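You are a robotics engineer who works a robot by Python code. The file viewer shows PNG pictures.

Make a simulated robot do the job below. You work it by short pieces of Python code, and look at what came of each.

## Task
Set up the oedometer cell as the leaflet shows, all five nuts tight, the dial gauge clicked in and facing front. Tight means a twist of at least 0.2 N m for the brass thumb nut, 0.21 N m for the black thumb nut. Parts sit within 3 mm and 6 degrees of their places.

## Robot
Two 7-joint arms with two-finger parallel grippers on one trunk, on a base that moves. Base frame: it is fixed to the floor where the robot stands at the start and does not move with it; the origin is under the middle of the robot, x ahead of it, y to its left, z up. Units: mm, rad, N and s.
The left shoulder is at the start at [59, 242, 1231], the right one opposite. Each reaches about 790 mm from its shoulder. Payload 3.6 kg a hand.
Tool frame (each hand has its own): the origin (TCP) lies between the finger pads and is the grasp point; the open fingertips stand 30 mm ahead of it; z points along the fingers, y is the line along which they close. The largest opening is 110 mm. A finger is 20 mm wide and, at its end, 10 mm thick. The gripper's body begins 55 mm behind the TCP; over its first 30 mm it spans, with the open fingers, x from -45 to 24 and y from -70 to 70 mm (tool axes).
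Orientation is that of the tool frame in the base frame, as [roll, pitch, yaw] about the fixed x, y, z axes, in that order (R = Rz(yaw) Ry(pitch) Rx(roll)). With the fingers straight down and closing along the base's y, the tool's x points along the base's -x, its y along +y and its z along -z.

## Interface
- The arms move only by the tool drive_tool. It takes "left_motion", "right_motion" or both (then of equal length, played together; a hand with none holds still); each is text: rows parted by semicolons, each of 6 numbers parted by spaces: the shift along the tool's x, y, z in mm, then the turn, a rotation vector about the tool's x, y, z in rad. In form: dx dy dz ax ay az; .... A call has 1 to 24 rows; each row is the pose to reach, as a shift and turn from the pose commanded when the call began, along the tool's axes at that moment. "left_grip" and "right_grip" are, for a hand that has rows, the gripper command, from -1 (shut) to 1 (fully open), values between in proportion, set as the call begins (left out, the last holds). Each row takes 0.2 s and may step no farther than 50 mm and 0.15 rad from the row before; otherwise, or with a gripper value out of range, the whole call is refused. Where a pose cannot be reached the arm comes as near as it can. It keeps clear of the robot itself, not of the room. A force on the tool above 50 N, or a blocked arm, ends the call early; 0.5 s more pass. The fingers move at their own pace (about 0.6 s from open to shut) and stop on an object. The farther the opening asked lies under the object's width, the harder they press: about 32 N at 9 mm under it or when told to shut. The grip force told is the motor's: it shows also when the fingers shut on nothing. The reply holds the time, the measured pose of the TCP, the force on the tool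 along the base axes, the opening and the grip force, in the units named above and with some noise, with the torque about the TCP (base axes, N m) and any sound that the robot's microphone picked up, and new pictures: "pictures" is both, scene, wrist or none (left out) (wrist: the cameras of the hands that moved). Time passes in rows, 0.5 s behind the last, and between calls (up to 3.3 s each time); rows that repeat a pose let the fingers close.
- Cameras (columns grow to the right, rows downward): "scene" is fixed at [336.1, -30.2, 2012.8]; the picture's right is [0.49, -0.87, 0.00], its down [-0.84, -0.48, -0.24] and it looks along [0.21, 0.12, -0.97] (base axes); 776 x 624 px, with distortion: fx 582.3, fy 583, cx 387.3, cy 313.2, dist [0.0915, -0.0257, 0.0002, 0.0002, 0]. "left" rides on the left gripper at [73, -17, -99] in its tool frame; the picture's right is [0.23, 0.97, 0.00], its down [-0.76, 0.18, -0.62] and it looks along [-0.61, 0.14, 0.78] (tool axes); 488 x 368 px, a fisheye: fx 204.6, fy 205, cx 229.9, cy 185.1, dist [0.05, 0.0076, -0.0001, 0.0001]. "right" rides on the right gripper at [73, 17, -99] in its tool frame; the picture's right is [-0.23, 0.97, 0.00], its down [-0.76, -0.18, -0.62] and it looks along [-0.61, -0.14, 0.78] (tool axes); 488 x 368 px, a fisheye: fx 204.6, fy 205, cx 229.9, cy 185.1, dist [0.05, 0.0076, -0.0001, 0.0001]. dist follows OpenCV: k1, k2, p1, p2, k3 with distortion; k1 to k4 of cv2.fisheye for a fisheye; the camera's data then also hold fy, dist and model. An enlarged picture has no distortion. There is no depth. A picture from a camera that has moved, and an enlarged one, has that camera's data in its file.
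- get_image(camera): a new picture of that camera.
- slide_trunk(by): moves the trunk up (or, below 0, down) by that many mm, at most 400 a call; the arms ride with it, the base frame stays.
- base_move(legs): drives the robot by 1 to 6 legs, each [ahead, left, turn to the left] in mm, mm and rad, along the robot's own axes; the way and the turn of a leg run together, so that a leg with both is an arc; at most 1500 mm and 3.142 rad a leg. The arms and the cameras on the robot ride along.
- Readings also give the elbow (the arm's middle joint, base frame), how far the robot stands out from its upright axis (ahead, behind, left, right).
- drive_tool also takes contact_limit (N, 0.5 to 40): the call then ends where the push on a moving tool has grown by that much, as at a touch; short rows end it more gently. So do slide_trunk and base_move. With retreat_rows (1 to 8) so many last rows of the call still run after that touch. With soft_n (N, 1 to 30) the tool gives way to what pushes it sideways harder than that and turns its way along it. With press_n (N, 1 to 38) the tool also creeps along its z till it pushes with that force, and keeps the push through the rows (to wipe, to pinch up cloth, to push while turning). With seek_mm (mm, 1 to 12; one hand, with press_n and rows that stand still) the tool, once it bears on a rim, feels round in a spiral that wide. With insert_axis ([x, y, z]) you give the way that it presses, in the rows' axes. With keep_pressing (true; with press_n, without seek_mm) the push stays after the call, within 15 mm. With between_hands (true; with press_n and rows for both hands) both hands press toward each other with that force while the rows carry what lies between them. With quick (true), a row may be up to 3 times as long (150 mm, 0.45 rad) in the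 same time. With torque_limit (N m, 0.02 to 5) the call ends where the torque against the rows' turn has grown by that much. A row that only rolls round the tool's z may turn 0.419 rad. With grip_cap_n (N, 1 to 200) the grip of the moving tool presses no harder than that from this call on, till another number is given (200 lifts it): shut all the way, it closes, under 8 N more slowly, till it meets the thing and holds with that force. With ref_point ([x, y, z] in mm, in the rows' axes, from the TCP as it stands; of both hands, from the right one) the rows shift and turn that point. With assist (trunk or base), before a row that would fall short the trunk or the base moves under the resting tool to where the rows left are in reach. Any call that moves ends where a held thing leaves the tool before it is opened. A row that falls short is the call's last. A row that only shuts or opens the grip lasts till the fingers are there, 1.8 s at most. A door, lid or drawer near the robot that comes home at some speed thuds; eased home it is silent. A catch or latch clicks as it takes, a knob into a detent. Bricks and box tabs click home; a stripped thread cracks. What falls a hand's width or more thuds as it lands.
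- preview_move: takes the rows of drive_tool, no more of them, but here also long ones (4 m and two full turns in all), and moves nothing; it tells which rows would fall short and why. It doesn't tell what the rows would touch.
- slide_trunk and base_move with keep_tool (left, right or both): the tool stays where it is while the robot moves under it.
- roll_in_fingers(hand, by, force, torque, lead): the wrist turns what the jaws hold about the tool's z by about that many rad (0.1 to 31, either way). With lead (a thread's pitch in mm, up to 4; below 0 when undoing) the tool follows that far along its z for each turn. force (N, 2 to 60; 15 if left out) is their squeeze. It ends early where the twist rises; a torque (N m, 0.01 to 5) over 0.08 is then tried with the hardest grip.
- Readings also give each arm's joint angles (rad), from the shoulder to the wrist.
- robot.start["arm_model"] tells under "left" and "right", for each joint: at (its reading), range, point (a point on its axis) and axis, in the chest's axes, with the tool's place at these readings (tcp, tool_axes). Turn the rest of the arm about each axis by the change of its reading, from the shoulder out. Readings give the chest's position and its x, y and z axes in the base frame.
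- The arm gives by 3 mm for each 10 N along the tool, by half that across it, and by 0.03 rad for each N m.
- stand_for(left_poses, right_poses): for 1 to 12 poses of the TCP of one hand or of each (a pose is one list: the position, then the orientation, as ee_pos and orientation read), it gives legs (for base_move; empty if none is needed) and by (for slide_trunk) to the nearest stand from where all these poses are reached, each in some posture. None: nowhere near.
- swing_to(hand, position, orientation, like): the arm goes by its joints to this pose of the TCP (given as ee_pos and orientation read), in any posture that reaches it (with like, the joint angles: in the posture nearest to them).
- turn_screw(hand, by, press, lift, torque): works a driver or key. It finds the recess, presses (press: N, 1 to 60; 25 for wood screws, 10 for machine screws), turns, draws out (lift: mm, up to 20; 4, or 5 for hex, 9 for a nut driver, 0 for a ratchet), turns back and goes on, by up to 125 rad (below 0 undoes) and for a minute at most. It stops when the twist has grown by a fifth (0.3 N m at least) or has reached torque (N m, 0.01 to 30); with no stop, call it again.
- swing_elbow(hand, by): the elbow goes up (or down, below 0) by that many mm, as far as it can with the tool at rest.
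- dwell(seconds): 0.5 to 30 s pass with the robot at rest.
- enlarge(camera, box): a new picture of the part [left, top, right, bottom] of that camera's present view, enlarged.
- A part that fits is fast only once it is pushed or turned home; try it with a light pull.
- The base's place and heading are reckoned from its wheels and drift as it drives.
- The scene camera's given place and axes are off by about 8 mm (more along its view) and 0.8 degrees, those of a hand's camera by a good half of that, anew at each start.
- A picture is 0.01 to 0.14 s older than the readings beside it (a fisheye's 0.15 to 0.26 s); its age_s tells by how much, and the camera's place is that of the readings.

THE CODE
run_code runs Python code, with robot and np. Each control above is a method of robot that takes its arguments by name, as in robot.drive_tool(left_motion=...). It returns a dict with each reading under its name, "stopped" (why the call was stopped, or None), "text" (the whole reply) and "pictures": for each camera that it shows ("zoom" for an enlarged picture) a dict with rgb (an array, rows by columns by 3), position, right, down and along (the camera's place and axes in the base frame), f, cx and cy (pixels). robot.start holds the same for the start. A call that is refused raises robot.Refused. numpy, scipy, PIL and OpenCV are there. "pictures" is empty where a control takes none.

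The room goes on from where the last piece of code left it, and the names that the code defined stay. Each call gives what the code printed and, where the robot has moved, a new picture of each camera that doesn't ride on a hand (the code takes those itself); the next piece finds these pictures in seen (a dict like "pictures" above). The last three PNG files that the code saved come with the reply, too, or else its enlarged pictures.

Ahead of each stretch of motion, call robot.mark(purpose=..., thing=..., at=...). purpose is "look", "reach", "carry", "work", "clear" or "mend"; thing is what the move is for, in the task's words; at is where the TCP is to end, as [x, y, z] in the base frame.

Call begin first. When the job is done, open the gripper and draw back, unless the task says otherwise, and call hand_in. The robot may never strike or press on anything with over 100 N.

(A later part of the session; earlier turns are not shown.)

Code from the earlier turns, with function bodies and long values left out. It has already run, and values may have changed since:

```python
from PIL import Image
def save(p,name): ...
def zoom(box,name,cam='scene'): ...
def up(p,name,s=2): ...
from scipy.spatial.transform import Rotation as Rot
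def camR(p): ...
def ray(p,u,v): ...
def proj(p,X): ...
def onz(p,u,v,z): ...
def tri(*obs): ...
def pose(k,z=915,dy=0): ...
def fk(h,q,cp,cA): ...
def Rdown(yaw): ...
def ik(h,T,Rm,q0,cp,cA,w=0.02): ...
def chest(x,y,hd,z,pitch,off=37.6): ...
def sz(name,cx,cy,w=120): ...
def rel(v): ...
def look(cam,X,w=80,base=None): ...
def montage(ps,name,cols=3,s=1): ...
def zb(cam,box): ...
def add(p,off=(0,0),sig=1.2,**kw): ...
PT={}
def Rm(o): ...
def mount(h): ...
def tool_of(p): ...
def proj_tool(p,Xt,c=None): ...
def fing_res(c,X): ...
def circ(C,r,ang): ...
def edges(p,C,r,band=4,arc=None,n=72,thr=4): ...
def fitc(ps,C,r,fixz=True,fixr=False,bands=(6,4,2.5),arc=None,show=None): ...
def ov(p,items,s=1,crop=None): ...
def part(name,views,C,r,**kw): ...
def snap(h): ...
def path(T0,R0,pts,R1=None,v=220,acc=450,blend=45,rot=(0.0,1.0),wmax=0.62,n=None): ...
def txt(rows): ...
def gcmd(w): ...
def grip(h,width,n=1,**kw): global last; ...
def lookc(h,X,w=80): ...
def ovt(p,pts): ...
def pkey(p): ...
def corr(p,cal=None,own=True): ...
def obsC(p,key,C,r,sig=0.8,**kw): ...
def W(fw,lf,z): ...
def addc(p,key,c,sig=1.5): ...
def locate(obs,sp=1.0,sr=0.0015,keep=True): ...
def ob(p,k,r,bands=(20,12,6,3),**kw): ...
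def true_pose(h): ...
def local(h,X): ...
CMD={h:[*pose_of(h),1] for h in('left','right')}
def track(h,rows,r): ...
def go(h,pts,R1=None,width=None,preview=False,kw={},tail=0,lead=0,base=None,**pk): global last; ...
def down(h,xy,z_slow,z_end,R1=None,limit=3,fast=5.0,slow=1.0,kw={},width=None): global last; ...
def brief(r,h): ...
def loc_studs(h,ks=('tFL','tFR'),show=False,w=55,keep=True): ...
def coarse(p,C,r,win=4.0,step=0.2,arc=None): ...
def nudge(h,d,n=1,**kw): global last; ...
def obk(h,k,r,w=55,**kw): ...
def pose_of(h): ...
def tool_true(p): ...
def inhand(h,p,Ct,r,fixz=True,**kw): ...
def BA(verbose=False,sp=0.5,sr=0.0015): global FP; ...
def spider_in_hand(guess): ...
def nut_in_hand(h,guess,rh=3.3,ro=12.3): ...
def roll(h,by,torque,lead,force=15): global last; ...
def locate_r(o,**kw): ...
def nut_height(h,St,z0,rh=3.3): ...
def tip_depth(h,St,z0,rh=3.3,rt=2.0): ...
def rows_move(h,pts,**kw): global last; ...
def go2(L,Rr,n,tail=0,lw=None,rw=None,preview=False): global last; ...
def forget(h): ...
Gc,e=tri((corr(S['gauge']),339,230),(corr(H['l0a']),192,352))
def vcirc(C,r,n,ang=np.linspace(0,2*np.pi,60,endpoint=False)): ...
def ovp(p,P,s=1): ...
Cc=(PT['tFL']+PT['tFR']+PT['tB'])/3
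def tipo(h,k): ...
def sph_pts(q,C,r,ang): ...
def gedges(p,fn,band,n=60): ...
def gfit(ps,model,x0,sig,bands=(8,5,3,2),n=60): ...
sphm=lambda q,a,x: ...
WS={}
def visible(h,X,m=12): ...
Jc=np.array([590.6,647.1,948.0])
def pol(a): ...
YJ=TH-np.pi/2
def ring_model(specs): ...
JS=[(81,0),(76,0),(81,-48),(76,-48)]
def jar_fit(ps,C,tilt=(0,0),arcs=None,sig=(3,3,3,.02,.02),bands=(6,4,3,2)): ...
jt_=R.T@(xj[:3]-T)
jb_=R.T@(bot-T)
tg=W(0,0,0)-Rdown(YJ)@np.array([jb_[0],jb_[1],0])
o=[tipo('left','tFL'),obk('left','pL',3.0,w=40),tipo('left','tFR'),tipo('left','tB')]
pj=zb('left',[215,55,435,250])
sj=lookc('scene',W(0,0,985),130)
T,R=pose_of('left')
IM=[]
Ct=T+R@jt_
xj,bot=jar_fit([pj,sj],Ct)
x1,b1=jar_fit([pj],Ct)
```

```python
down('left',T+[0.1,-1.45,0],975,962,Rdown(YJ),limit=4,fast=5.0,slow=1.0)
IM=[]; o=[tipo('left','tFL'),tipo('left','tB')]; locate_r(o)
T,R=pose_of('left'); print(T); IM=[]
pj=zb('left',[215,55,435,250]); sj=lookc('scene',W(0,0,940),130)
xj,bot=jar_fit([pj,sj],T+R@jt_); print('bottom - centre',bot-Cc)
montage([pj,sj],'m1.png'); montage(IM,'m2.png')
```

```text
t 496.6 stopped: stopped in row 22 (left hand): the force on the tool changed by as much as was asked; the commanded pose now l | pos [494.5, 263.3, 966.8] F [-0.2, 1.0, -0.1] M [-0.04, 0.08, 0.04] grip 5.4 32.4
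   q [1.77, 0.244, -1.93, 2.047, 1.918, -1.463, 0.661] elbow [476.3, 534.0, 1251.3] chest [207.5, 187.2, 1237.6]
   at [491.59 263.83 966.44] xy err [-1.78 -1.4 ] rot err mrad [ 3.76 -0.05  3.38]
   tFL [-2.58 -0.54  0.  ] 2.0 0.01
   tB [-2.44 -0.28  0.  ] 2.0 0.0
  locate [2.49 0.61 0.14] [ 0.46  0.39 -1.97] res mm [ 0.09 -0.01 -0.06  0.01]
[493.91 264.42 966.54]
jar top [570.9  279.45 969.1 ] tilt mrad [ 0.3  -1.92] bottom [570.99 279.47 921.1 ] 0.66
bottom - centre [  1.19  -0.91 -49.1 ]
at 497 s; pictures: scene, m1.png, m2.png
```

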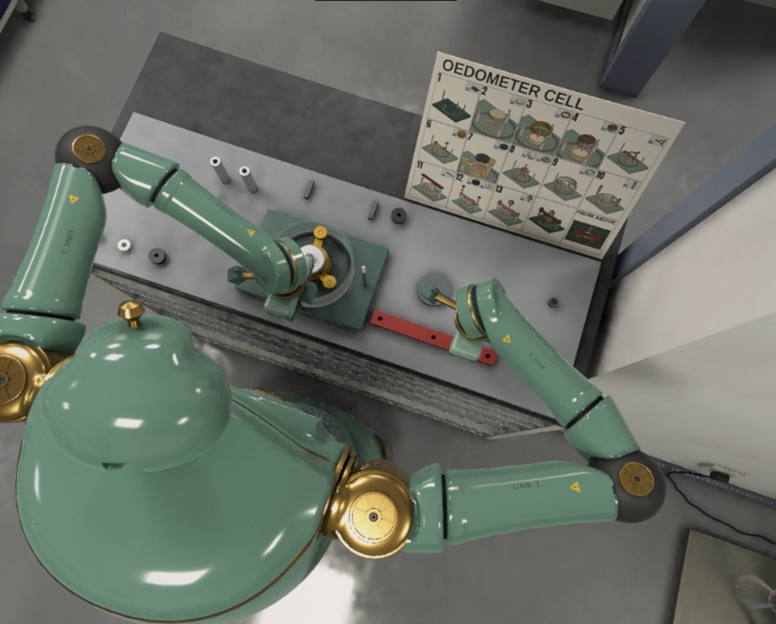

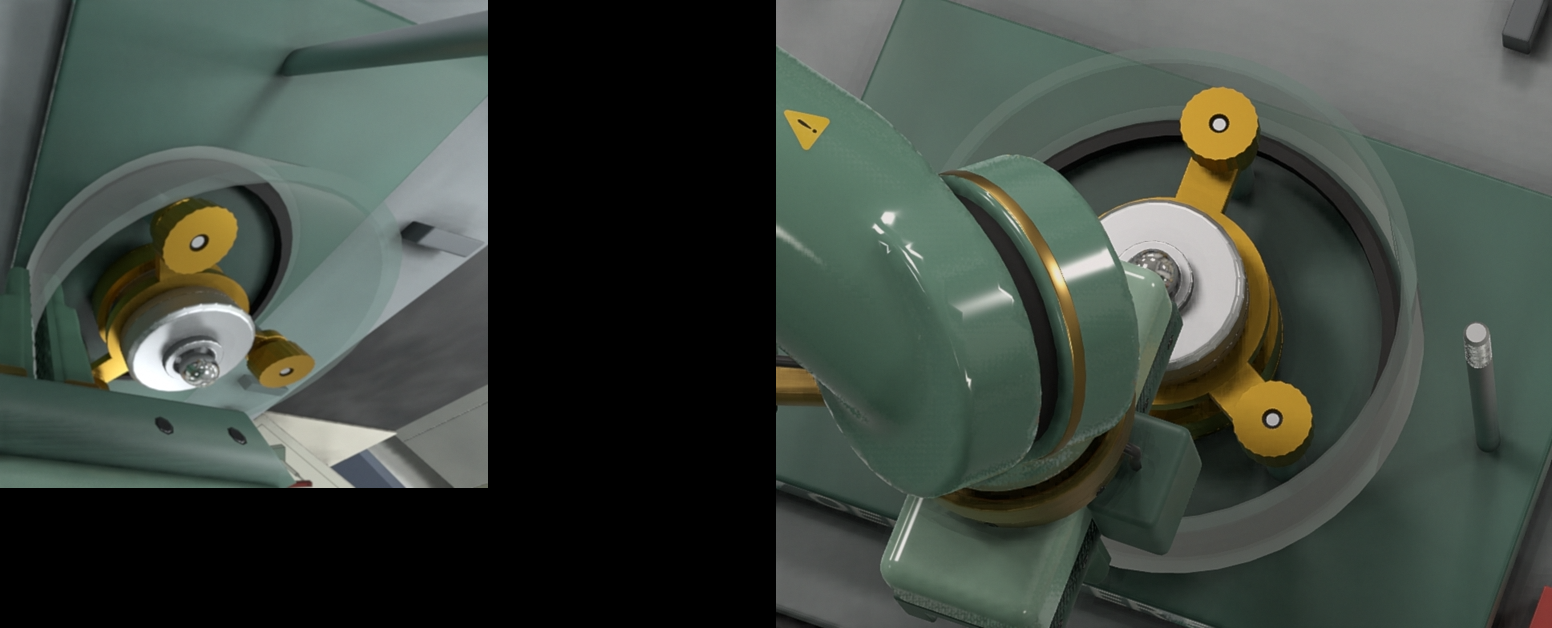

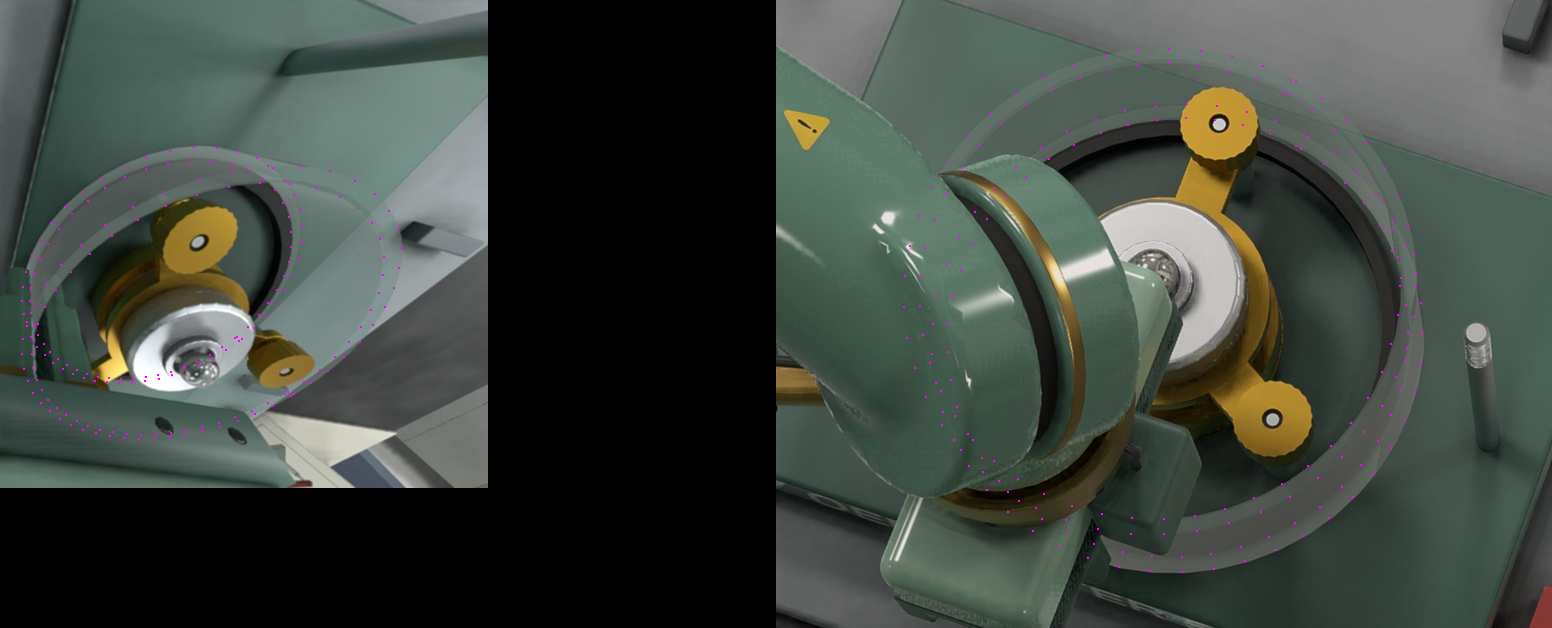

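```python
robot.mark(purpose='clear',thing='clear cylinder',at=[float(T[0]),float(T[1]),1085])
grip('left',18)
Sp=PT['sp2']; T=CMD['left'][0]; print(Sp)
robot.mark(purpose='reach',thing='spacer tube',at=[float(Sp[0]),float(Sp[1]),981])
go('left',[[T[0],T[1],1090],[Sp[0],Sp[1],1088],[Sp[0],Sp[1],1022]],Rdown(YJ),blend=[60,50],tail=2)
IM=[]; print({k:bool(visible('left',PT[k])) for k in('tB','tFL','tFR','pL','pR','sp1','sp2')})
o=[obk('left','sp2',9.7,w=55,arc=('far',1.6)),obk('left','sp1',9.7,w=55,arc=('far',1.6)),obk('left','pL',3.0,w=40)]
sj=lookc('scene',W(0,0,940),130); xj,bot=jar_fit([sj],[570.9,279.5,968.5],sig=(3,3,0.3,.003,.003)); print('bottom - centre',bot-Cc)
montage(IM[:3],'m1.png'); save(sj,'m2.png'); up(snap('left'),'w.png')
```

```text
t 497.2 stopped:  | pos [495.0, 264.0, 966.2] F [-0.3, -0.8, -0.5] M [-0.02, 0.02, 0.02] grip 18.4 0.1
   q [1.77, 0.248, -1.93, 2.049, 1.916, -1.463, 0.66] elbow [480.0, 535.5, 1255.9] chest [207.7, 187.1, 1237.6]
   > left_mean force: [-0.34, 0.36, -0.09]
[656.95 481.55 978.96]
t 500.3 stopped:  | pos [657.5, 482.7, 1022.5] F [0.9, 0.3, -0.2] M [0.01, -0.01, 0.01] grip 18.4 0.0
   q [1.756, 0.63, -1.77, 1.503, 2.164, -1.709, -0.18] elbow [413.0, 634.9, 1251.9] chest [207.6, 187.2, 1237.6]
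   > left_mean force: [0.39, 0.12, 0.0]
   14 rows; at [ 656.17  481.42 1021.61] err [-0.78 -0.13 -0.39] rot err mrad [ 2.57 -2.73  0.65] meas-cmd [-0.62 -0.1  -0.31]
{'tB': True, 'tFL': True, 'tFR': True, 'pL': True, 'pR': True, 'sp1': True, 'sp2': True}
   sp2 [-1.87 -1.82  0.  ] 10.02 0.04
   sp1 [-1.44 -1.67  0.  ] 9.8 0.04
   pL [-1.84 -2.16  0.  ] 2.99 0.0
jar top [570.61 278.93 971.31] tilt mrad [0.1  3.24] bottom [570.45 278.94 923.31] 0.36
bottom - centre [  0.65  -1.44 -46.9 ]
at 500 s; pictures: scene, m1.png, m2.png, w.png
```

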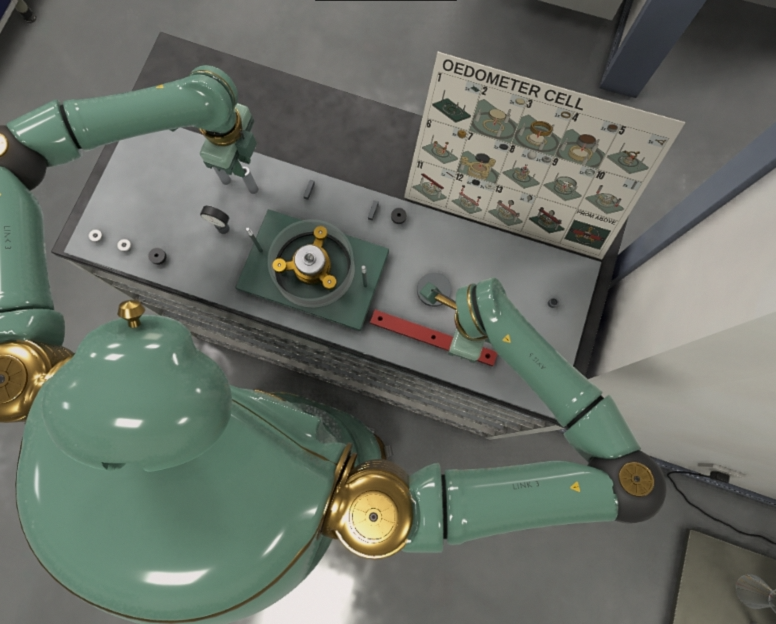

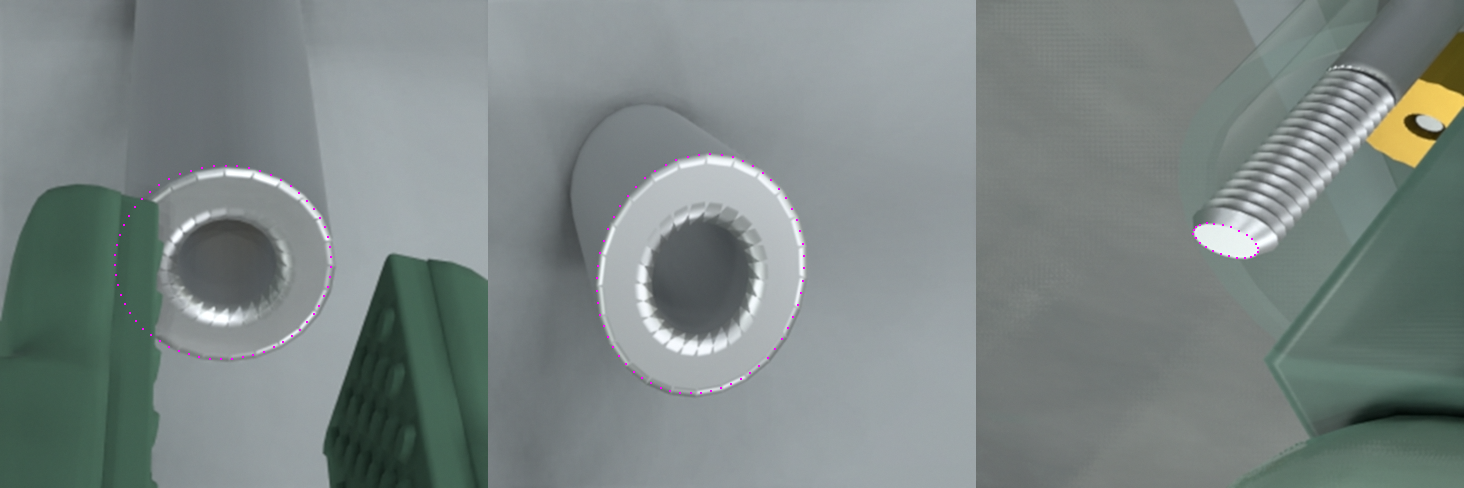

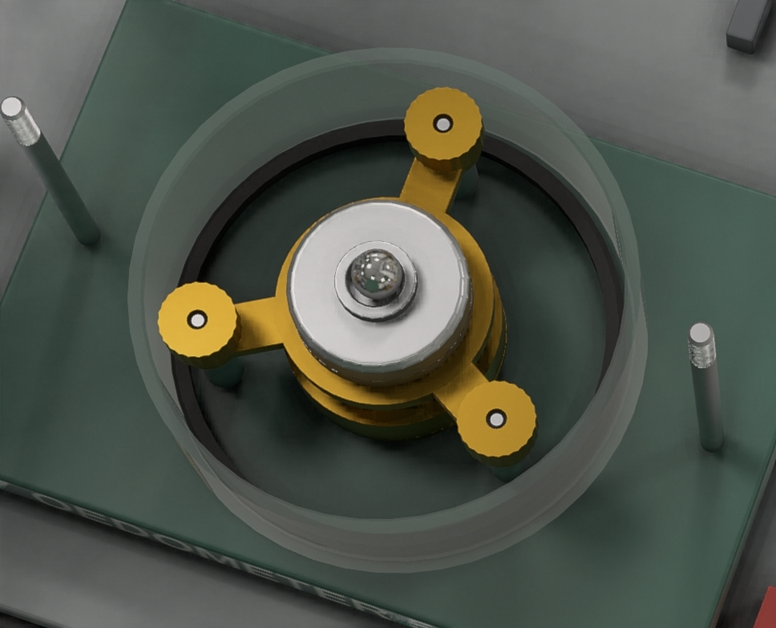

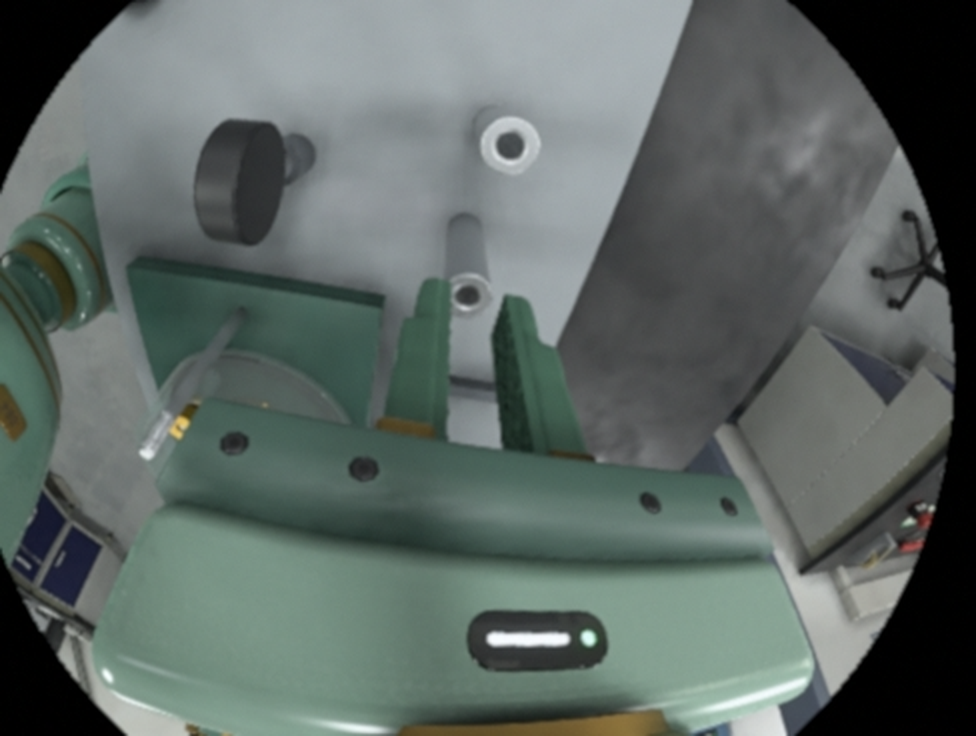

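```python
locate_r(o); T,R=pose_of('left'); print(T)
go('left',[[Sp[0],Sp[1],981.0]],Rdown(YJ),width=34,lead=1,v=70,acc=150)
grip('left',0)
def tube_fit(h,top_t,L=79,show=True):
    T,R=pose_of(h); Xt=T+R@np.array(top_t,float); p1=lookc(h,Xt,55); p2=lookc(h,Xt-[0,0,L-8],45)
    c=coarse(p1,Xt,9.8,win=3); c,rr,e=fitc([p1],c,9.8,bands=(6,3,2)); tt=R.T@(c-T)
    Xb=c+R@[0,0,L]; cb,rb,eb=fitc([p2],Xb,10,fixr=True,arc=('near',1.35),bands=(12,6,3,2)); tb=R.T@(cb-T)
    print('top in hand',tt,round(rr,2),e,'bottom',tb,eb,'world bottom',cb); IM.extend([ov(p1,[(c,rr)]),ov(p2,[(cb,10)])]); return tt,tb,cb
IM=[]; o=[obk('left','sp1',9.8,w=65,arc=('far',1.6))]
T,R=pose_of('left'); print(T)
tt,tb,cb=tube_fit('left',[0,0,T[2]-979]); montage(IM,'m1.png')
```

```text
locate [ 1.37  1.68 -0.15] [ 0.07 -1.46  0.8 ] res mm [ 0.25  0.05 -0.16 -0.01 -0.03 -0.03]
[ 657.74  483.14 1021.5 ]
t 502.2 stopped:  | pos [657.5, 480.3, 980.6] F [-0.5, 0.4, -0.4] M [0.0, -0.03, -0.02] grip 33.9 0.1
   q [1.672, 0.616, -1.77, 1.48, 2.073, -1.637, -0.208] elbow [418.8, 633.4, 1228.5] chest [207.7, 187.2, 1237.6]
   7 rows; at [656.02 480.37 981.53] err [-0.92 -1.19  0.53] rot err mrad [ 0.63 -2.49  1.76] meas-cmd [0.14 0.41 0.09]
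t 502.8 stopped:  | pos [657.0, 479.4, 982.5] F [-1.2, -0.3, -0.2] M [-0.04, 0.02, 0.05] grip 19.6 32.3
   q [1.674, 0.616, -1.772, 1.482, 2.075, -1.637, -0.204] elbow [416.3, 633.5, 1232.4] chest [207.6, 187.2, 1237.6]
   > left_mean force: [-0.05, -0.07, 0.03]
   sp1 [-1.96 -0.63  0.  ] 9.92 0.04
[655.53 479.96 981.91]
top in hand [1.18 0.34 2.91] 9.8 0.04 bottom [ 0.86 -0.5  81.91] 0.1 world bottom [655.   480.74 900.  ]
at 503 s; pictures: scene, m1.png
```

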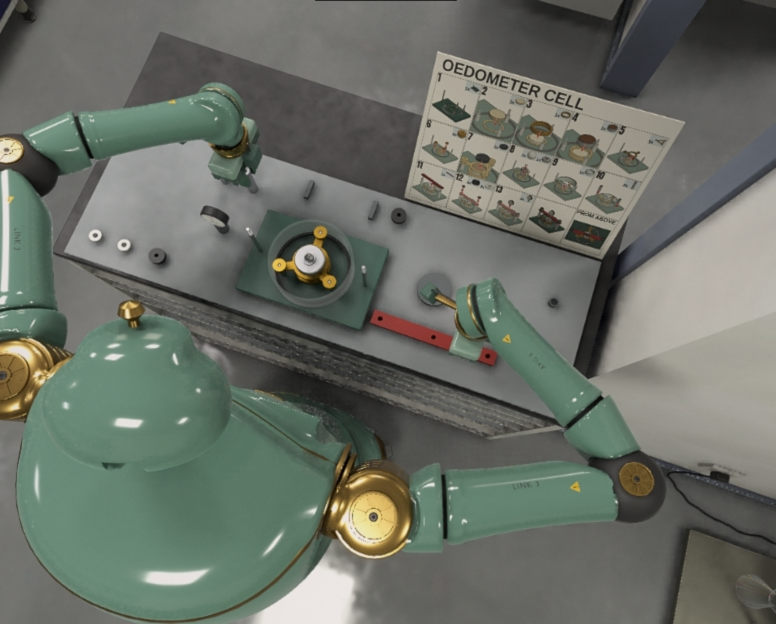

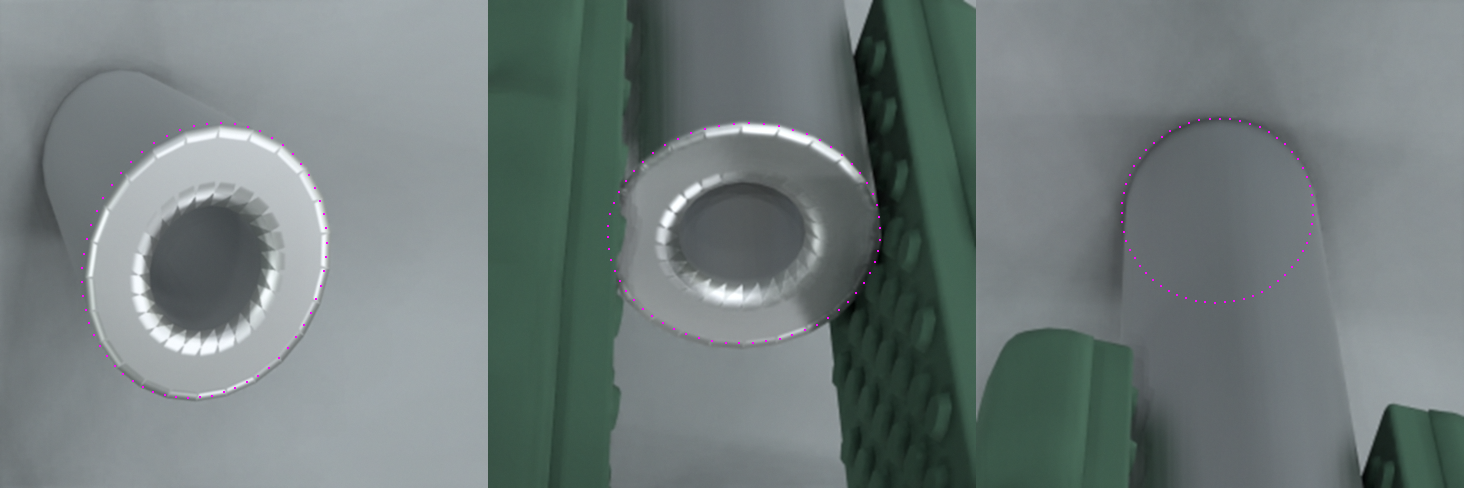

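```python
St=PT['pR']; tg=St-Rdown(YJ)@np.array([tb[0],tb[1],0])
robot.mark(purpose='carry',thing='spacer tube',at=[float(tg[0]),float(tg[1]),1002])
go('left',[[T[0],T[1],1125],[tg[0],tg[1],1150],[tg[0],tg[1],1122]],Rdown(YJ),blend=[70,25],tail=2)
IM=[]; print({k:bool(visible('left',PT[k])) for k in('tB','tFL','tFR','pL','pR','bar1','bar2','bn2')})
o=[tipo('left','tFR'),obk('left','bar1',5.0,w=30),obk('left','bn2',4.3,w=30)]
locate_r(o)
tt,tb,cb=tube_fit('left',tt); print('bottom - post',cb-St)
p=lookc('left',St-[0,0,50],45); IM.append(ov(p,[(St-[0,0,d],4) for d in(20,50,80,113)]))
montage(IM,'m1.png')
```

```text
t 505.9 stopped:  | pos [591.6, 171.6, 1120.5] F [0.9, -0.6, -1.4] M [0.01, -0.01, -0.01] grip 19.6 32.0
   q [2.037, -0.063, -1.751, 1.436, 2.484, -1.719, 0.403] elbow [475.7, 435.1, 1338.3] chest [207.6, 187.0, 1237.9]
   > left_mean force: [0.32, -0.01, -1.88]
   15 rows; at [ 591.83  172.1  1120.42] err [-0.12  0.24 -1.58] rot err mrad [2.25 0.86 0.98] meas-cmd [-0.09  0.2  -1.26]
{'tB': True, 'tFL': False, 'tFR': True, 'pL': False, 'pR': True, 'bar1': True, 'bar2': True, 'bn2': True}
   tFR [-1.29 -0.5   0.  ] 2.0 0.0
   bar1 [-1.62 -0.17  0.  ] 5.04 0.04
   bn2 [-2.7  -0.45  0.  ] 4.24 0.0
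  locate [0.71 0.47 1.27] [ 0.48 -2.57  0.7 ] res mm [-0.06 -0.02  0.06 -0.01  0.02  0.03]
top in hand [0.91 0.01 2.91] 10.0 0.02 bottom [ 1.03 -0.18 81.91] 0.03 world bottom [ 592.61  173.84 1039.83]
bottom - post [1.31 1.24 6.83]
at 506 s; pictures: scene, m1.png
```

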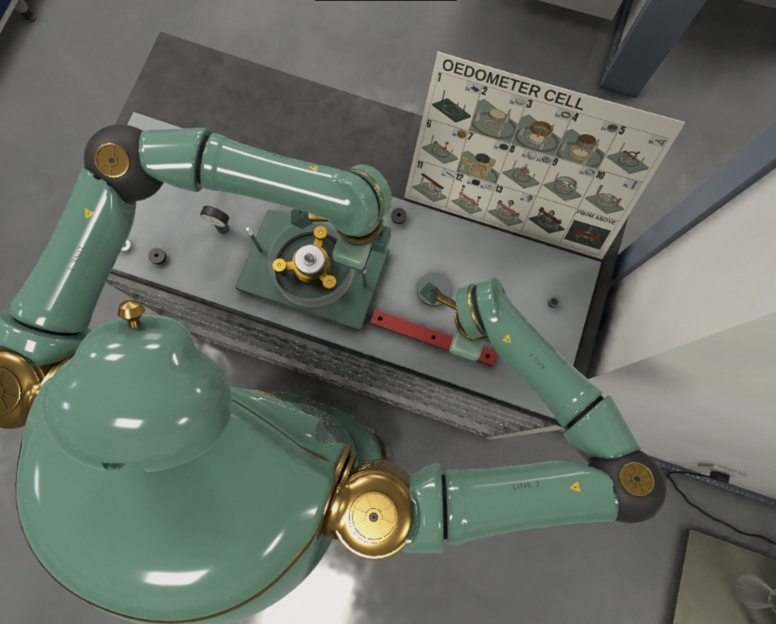

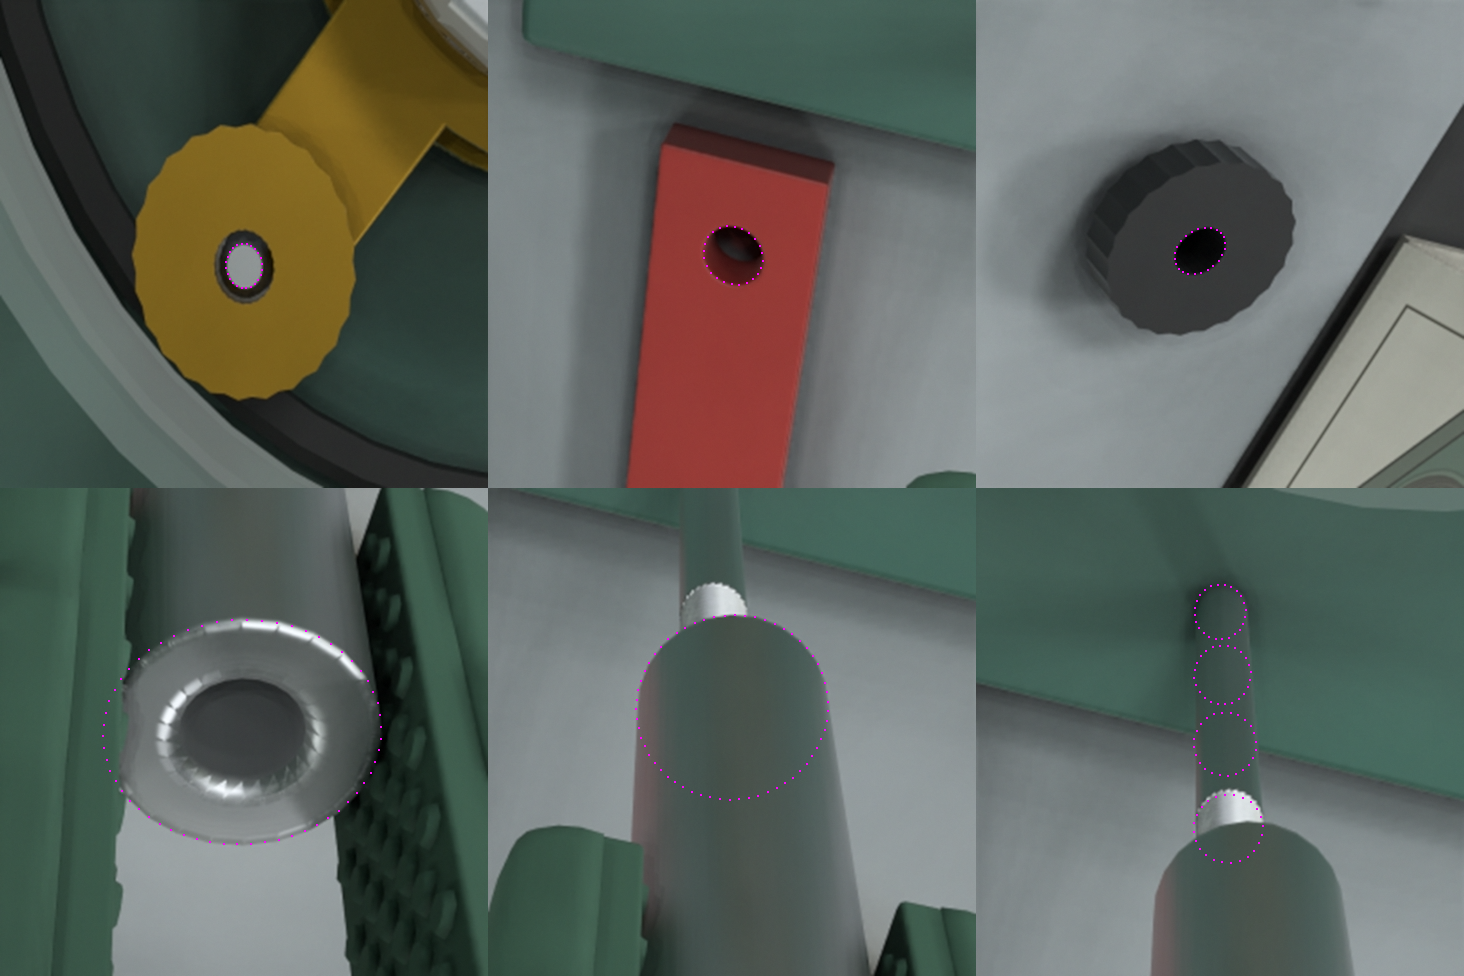

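```python
def slide_on(h,D,depth,limit=6):
    dx=[-D[0],-D[1]]; z0=-D[2]
    pts=[[dx[0]*w,dx[1]*w,(z0+2.5)*w] for w in(0.4,0.8,1.0)]+[[*dx,z0+2.5-1.4*i] for i in range(1,7)]
    z1=z0-5.9; z2=z0-depth+4; n=int(np.ceil((z1-z2)/26))
    pts+=[[*dx,z] for z in np.linspace(z1,z2,n+1)[1:]]+[[*dx,z2-1.2*i] for i in range(1,8)]
    return rows_move(h,pts,contact_limit=limit)
slide_on('left',cb-St,113)
T,R=pose_of('left'); print('bottom z',(T+R@tb)[2])
p=lookc('left',St-[0,0,60],110); montage([p],'m1.png',s=1.4)
```

```text
t 512.6 stopped: stopped in row 14 (left hand): the force on the tool changed by as much as was asked; the commanded pose now l | pos [592.8, 170.5, 1008.1] F [-0.4, 0.2, -1.6] M [-0.01, 0.01, -0.01] grip 19.6 32.3
   q [1.84, -0.089, -1.868, 1.464, 2.217, -1.527, 0.386] elbow [494.7, 430.5, 1274.3] chest [208.7, 187.3, 1235.1]
   at [ 591.33  170.69 1007.59]
bottom z 925.6819303266194
at 513 s; pictures: scene, m1.png
```

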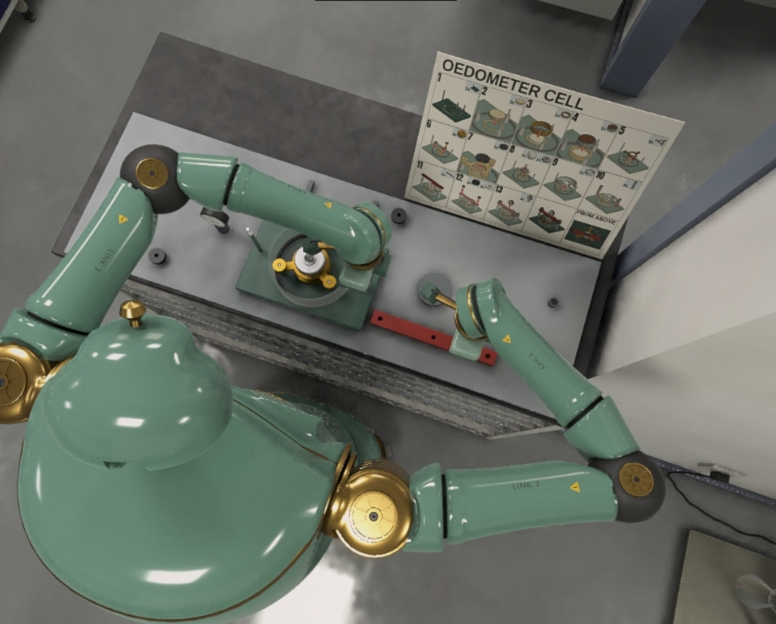

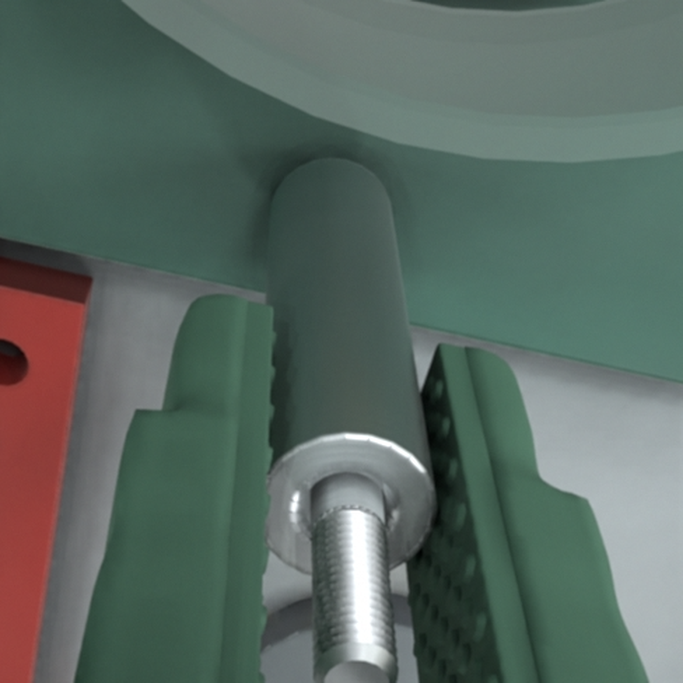

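```python
IM=[]; o=[tipo('left','tFR'),obk('left','bar1',5.0,w=40),obk('left','bn2',4.3,w=35)]
locate_r(o); T,R=pose_of('left'); print(T,Rot.from_matrix(R@Rdown(YJ).T).as_rotvec()*1000,CMD['left'][0])
p1=lookc('left',T+R@tt,55); ct_=fitc([p1],T+R@tt,10,arc=('near',1.5),bands=(10,5,2)); print('top',ct_,R.T@(ct_[0]-T),ct_[0]-St)
p2=lookc('left',[St[0],St[1],925],45); cb_=fitc([p2],T+R@tb,10,fixr=True,arc=('near',1.3),bands=(12,6,3,2)); print('bottom',cb_,cb_[0]-St)
sc=lookc('scene',[St[0],St[1],950],60)
montage(IM+[ov(p1,[ct_[:2]]),ov(p2,[cb_[:2],([St[0],St[1],920],10)]),np.array(Image.fromarray(sc['rgb']).resize((488,395)))],'m1.png')
```

```text
tFR [-0.47 -0.22  0.  ] 2.0 0.01
   bar1 [-0.6 -0.1  0. ] 5.07 0.04
   bn2 [-1.32 -0.14  0.  ] 4.27 0.03
  locate [0.31 0.2  0.46] [ 0.53 -1.34  0.12] res mm [-0.03  0.    0.02 -0.02  0.01  0.02]
[ 591.78  170.95 1008.05] [ 2.36 -1.88  1.93] [ 590.76  170.67 1007.29]
top (array([ 591.61,  172.02, 1005.15]), 9.8667384355277, 0.02) [1.08 0.03 2.91] [  0.31  -0.58 -27.85]
bottom (array([591.58, 172.2 , 926.15]), 10.0, 0.03) [   0.28   -0.4  -106.85]
at 513 s; pictures: m1.png
```

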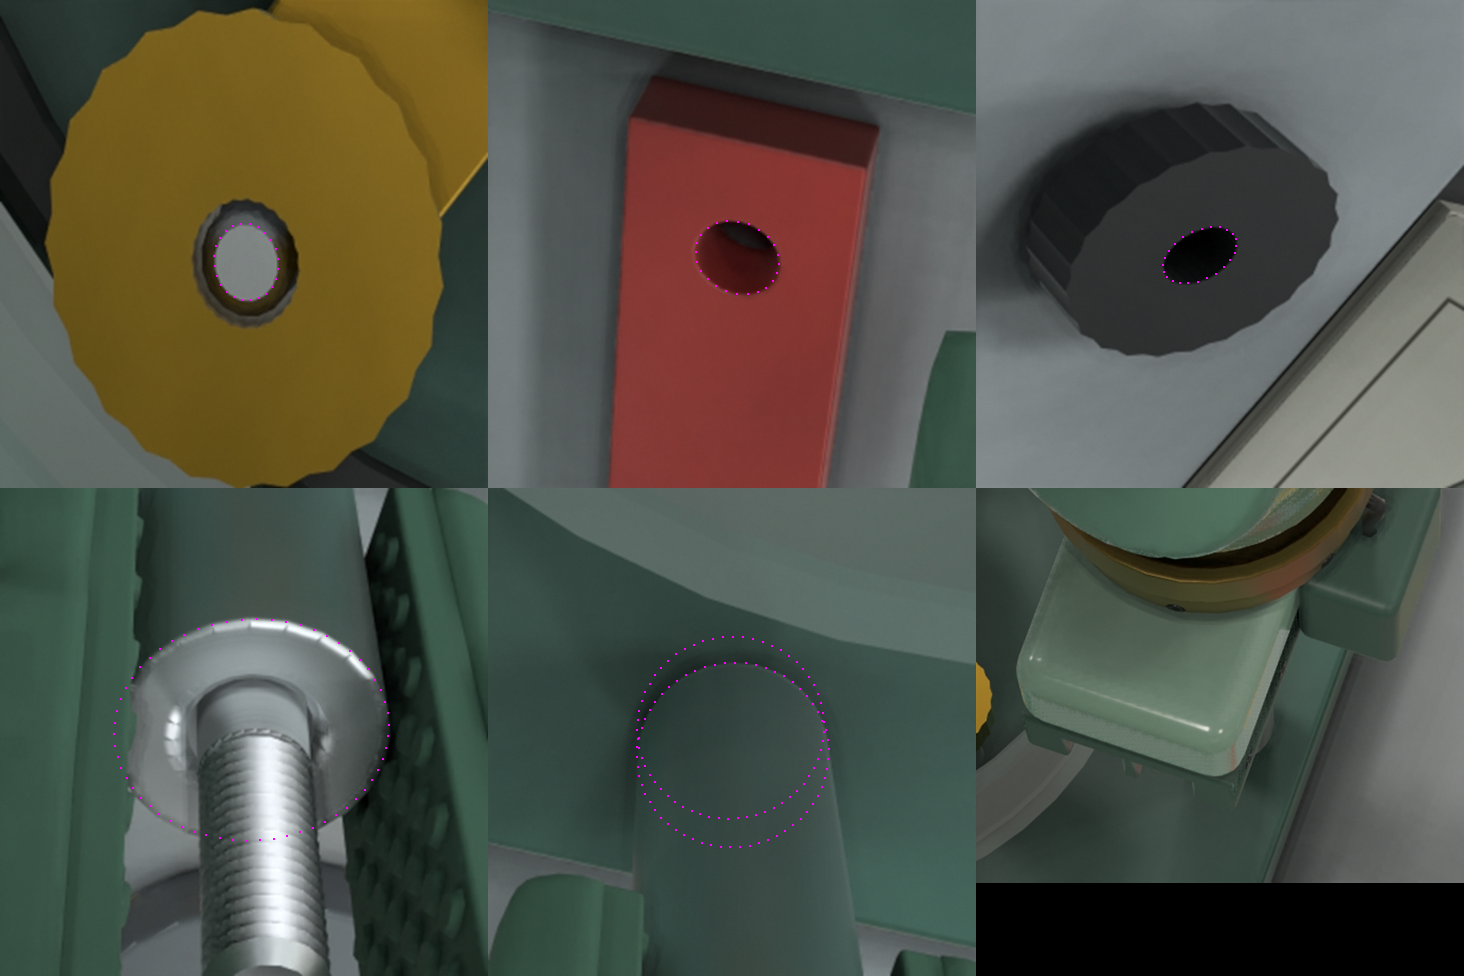

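```python
rows_move('left',[[0.2,0.55,-1.2*i] for i in range(1,9)],contact_limit=5)
IM=[]; o=[tipo('left','tFR'),obk('left','bar1',5.0,w=40),obk('left','bn2',4.3,w=35)]
locate_r(o); T,R=pose_of('left'); print(T)
p1=lookc('left',T+R@tt,55); ct_=fitc([p1],T+R@tt,10,arc=('near',1.5),bands=(10,5,2)); print('top',ct_,R.T@(ct_[0]-T),ct_[0]-St)
p2=lookc('left',[St[0],St[1],925],45)
montage([ov(p1,[ct_[:2]]),ov(p2,[([St[0],St[1],920],10)])],'m1.png')
```

```text
t 514.8 stopped: stopped in row 8 (left hand): the force on the tool changed by as much as was asked; the commanded pose now li | pos [592.3, 171.4, 1001.3] F [-0.2, 0.0, -1.6] M [-0.01, 0.05, 0.03] grip 19.6 32.3
   q [1.827, -0.089, -1.874, 1.464, 2.197, -1.517, 0.384] elbow [492.8, 430.9, 1273.7] chest [208.6, 187.2, 1235.1]
   at [ 591.72  170.94 1000.71]
   tFR [-0.33 -0.61  0.  ] 2.0 0.01
   bar1 [-0.37 -0.29  0.  ] 5.06 0.04
   bn2 [-1.04 -0.56  0.  ] 4.27 0.03
  locate [0.31 0.66 0.59] [ 0.08 -0.24  0.26] res mm [ 0.   -0.   -0.    0.    0.01 -0.  ]
[ 592.08  171.62 1001.3 ]
top (array([591.89, 172.72, 998.39]), 9.84552769100572, 0.02) [1.11 0.03 2.91] [  0.6    0.12 -34.61]
at 515 s; pictures: scene, m1.png
```

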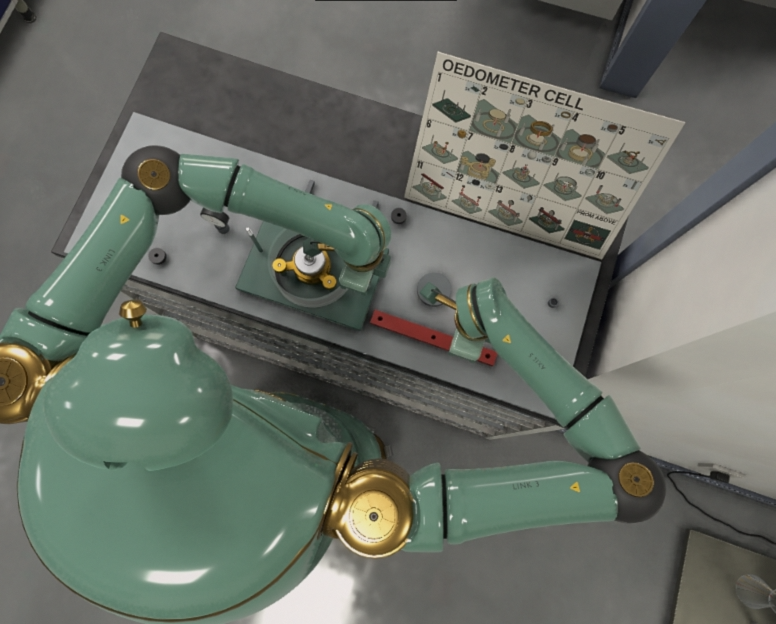

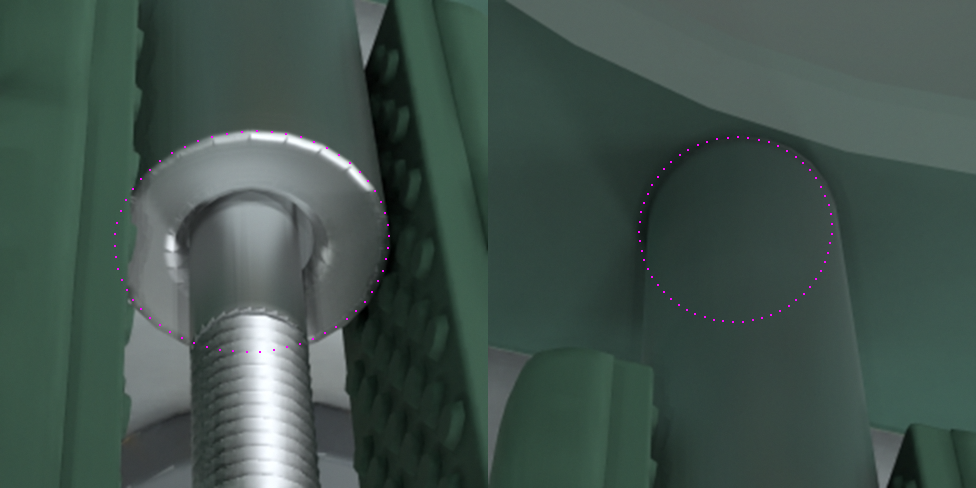

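```python
robot.mark(purpose='clear',thing='spacer tube',at=[float(T[0]),float(T[1]),1085])
grip('left',34)
Sp=PT['sp1']; T=CMD['left'][0]
robot.mark(purpose='reach',thing='spacer tube',at=[float(Sp[0]),float(Sp[1]),981])
go('left',[[T[0],T[1],1095],[Sp[0],Sp[1],1090],[Sp[0],Sp[1],1018]],Rdown(YJ),blend=[35,60],tail=2)
IM=[]; o=[obk('left','sp1',9.8,w=55,arc=('far',1.6)),obk('left','pL',3.0,w=40)]
locate_r(o); T,R=pose_of('left'); print(T)
pg1=lookc('left',Gc,100)
montage(IM+[pg1],'m1.png')
```

```text
t 515.4 stopped:  | pos [592.0, 171.5, 1001.5] F [0.7, -0.3, 0.3] M [-0.04, 0.01, -0.02] grip 34.8 0.0
   q [1.827, -0.087, -1.874, 1.466, 2.199, -1.517, 0.386] elbow [492.8, 430.9, 1273.7] chest [208.7, 187.2, 1235.1]
   > left_mean force: [-0.25, 0.02, -0.53]
t 518.6 stopped:  | pos [646.7, 540.0, 1018.9] F [0.4, -0.2, -0.1] M [-0.02, -0.01, 0.02] grip 34.8 0.0
   q [1.772, 0.757, -1.789, 1.513, 2.166, -1.705, -0.298] elbow [383.2, 661.9, 1250.0] chest [208.5, 187.5, 1235.1]
   > left_mean force: [-0.15, -0.08, -0.15]
   16 rows; at [ 645.18  539.8  1018.  ] err [ 0.17 -0.59 -0.  ] rot err mrad [ 1.02 -2.11  1.65] meas-cmd [ 0.14 -0.48 -0.  ]
   sp1 [-1.1  -0.57  0.  ] 9.77 0.05
   pL [1.  3.6 0. ] 3.0 0.0
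  locate [0.57 1.63 1.98] [-0.46 -0.23 -0.67] res mm [ 0.04 -0.   -0.02  0.  ]
[ 645.72  541.36 1020.02]
at 519 s; pictures: scene, m1.png
```

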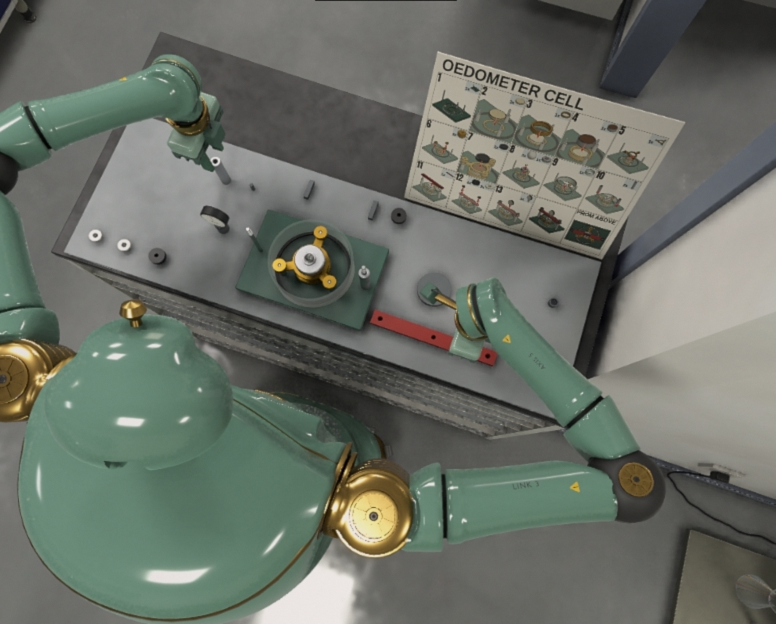

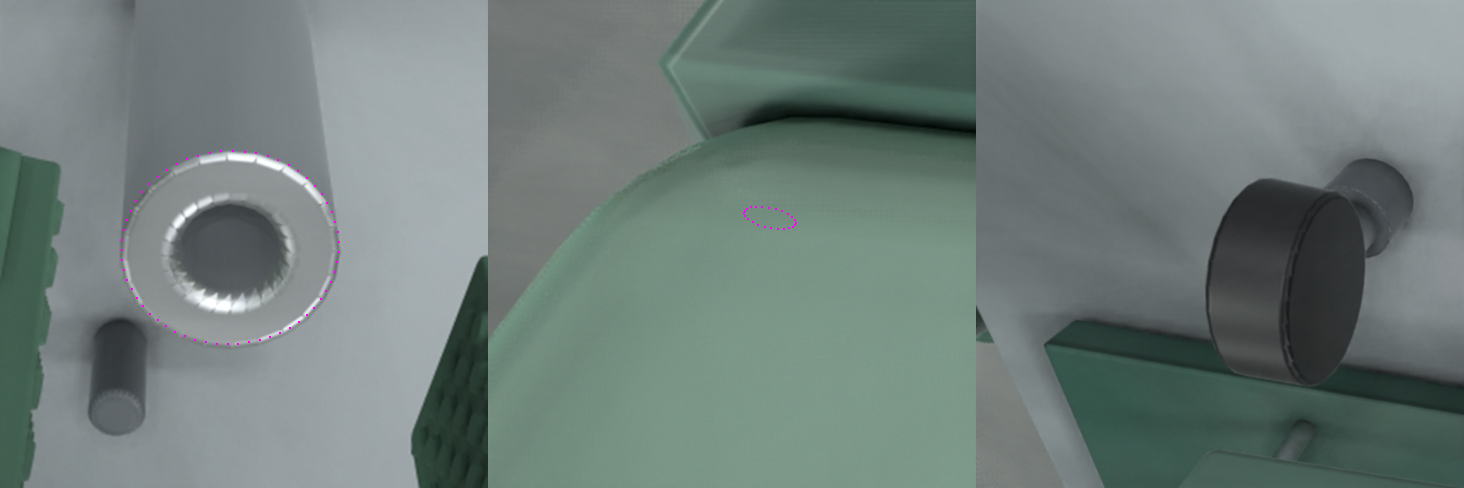

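```python
forget('left'); locate(o[:1],keep=False); print(pose_of('left')[0])
go('left',[[Sp[0],Sp[1],981.5]],Rdown(YJ),v=70,acc=150)
grip('left',0)
IM=[]; T,R=pose_of('left'); print(T)
tt,tb,cb=tube_fit('left',[0,0,T[2]-979])
St=PT['pL']; tg=St-Rdown(YJ)@np.array([tb[0],tb[1],0])
robot.mark(purpose='carry',thing='spacer tube',at=[float(tg[0]),float(tg[1]),1001])
go('left',[[T[0],T[1],1150],[tg[0],tg[1],1150],[tg[0],tg[1],1122]],Rdown(YJ),blend=[75,25],tail=2)
print({k:bool(visible('left',PT[k])) for k in('tB','tFL','tFR','pL','pR','bar1','bar2','bn2','bn1')})
o=[tipo('left','tFL'),tipo('left','tB')]
locate_r(o)
tt,tb,cb=tube_fit('left',tt); print('bottom - post',cb-St)
p=lookc('left',St-[0,0,50],45); IM.append(ov(p,[(St-[0,0,d],4) for d in(21,50,80,113)]))
montage(IM[2:],'m1.png')
```

```text
locate [1.03 0.53 0.  ] [ 0.17 -0.32  0.2 ] res mm [ 0.01 -0.  ]
[ 646.25  540.35 1018.  ]
t 519.7 stopped:  | pos [644.9, 540.0, 982.8] F [0.5, 0.8, 0.4] M [0.01, 0.04, 0.0] grip 34.8 0.0
   q [1.693, 0.754, -1.785, 1.501, 2.082, -1.632, -0.328] elbow [391.4, 664.3, 1232.8] chest [208.6, 187.4, 1235.1]
   4 rows; at [642.82 540.16 981.8 ] err [-2.19 -0.23  0.3 ] rot err mrad [ 1.91 -1.08  0.81] meas-cmd [-0.72 -0.1   0.24]
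t 520.3 stopped:  | pos [645.3, 540.3, 982.8] F [-1.2, 0.1, 1.4] M [0.03, 0.05, 0.03] grip 19.6 32.2
   q [1.691, 0.749, -1.785, 1.489, 2.093, -1.639, -0.339] elbow [390.9, 661.8, 1228.9] chest [208.2, 187.4, 1235.1]
   > left_mean force: [-0.27, 0.48, 1.07]
[643.35 540.26 983.09]
top in hand [-1.15  0.23  4.09] 9.83 0.04 bottom [-1.06 -0.1  83.09] 0.1 world bottom [642.99 539.   900.  ]
t 523.0 stopped:  | pos [550.9, 389.6, 1123.5] F [0.0, -0.2, -1.0] M [-0.03, 0.0, 0.0] grip 19.6 31.6
   q [2.101, 0.63, -1.81, 1.979, 2.435, -1.752, 0.264] elbow [395.7, 631.7, 1339.0] chest [208.6, 187.4, 1235.0]
   > left_mean force: [0.28, -0.24, -2.09]
   13 rows; at [ 548.83  388.43 1122.36] err [ 0.64 -0.99  0.36] rot err mrad [-0.07  4.73 -3.67] meas-cmd [ 0.51 -0.8   0.29]
{'tB': True, 'tFL': True, 'tFR': True, 'pL': True, 'pR': True, 'bar1': True, 'bar2': True, 'bn2': True, 'bn1': False}
   tFL [-0.68 -0.98  0.  ] 2.0 0.0
   tB [-3.98 -4.7   0.  ] 2.0 0.08
  locate [-0.38  3.81  6.04] [ 2.65  6.67 21.09] res mm [-0.79  0.61  0.82 -0.61]
top in hand [-1.74  0.3   4.09] 9.74 0.06 bottom [-0.84  0.14 83.09] 0.03 world bottom [ 548.6   392.56 1044.92]
bottom - post [ 0.3   4.2  11.93]
at 523 s; pictures: scene, m1.png
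```

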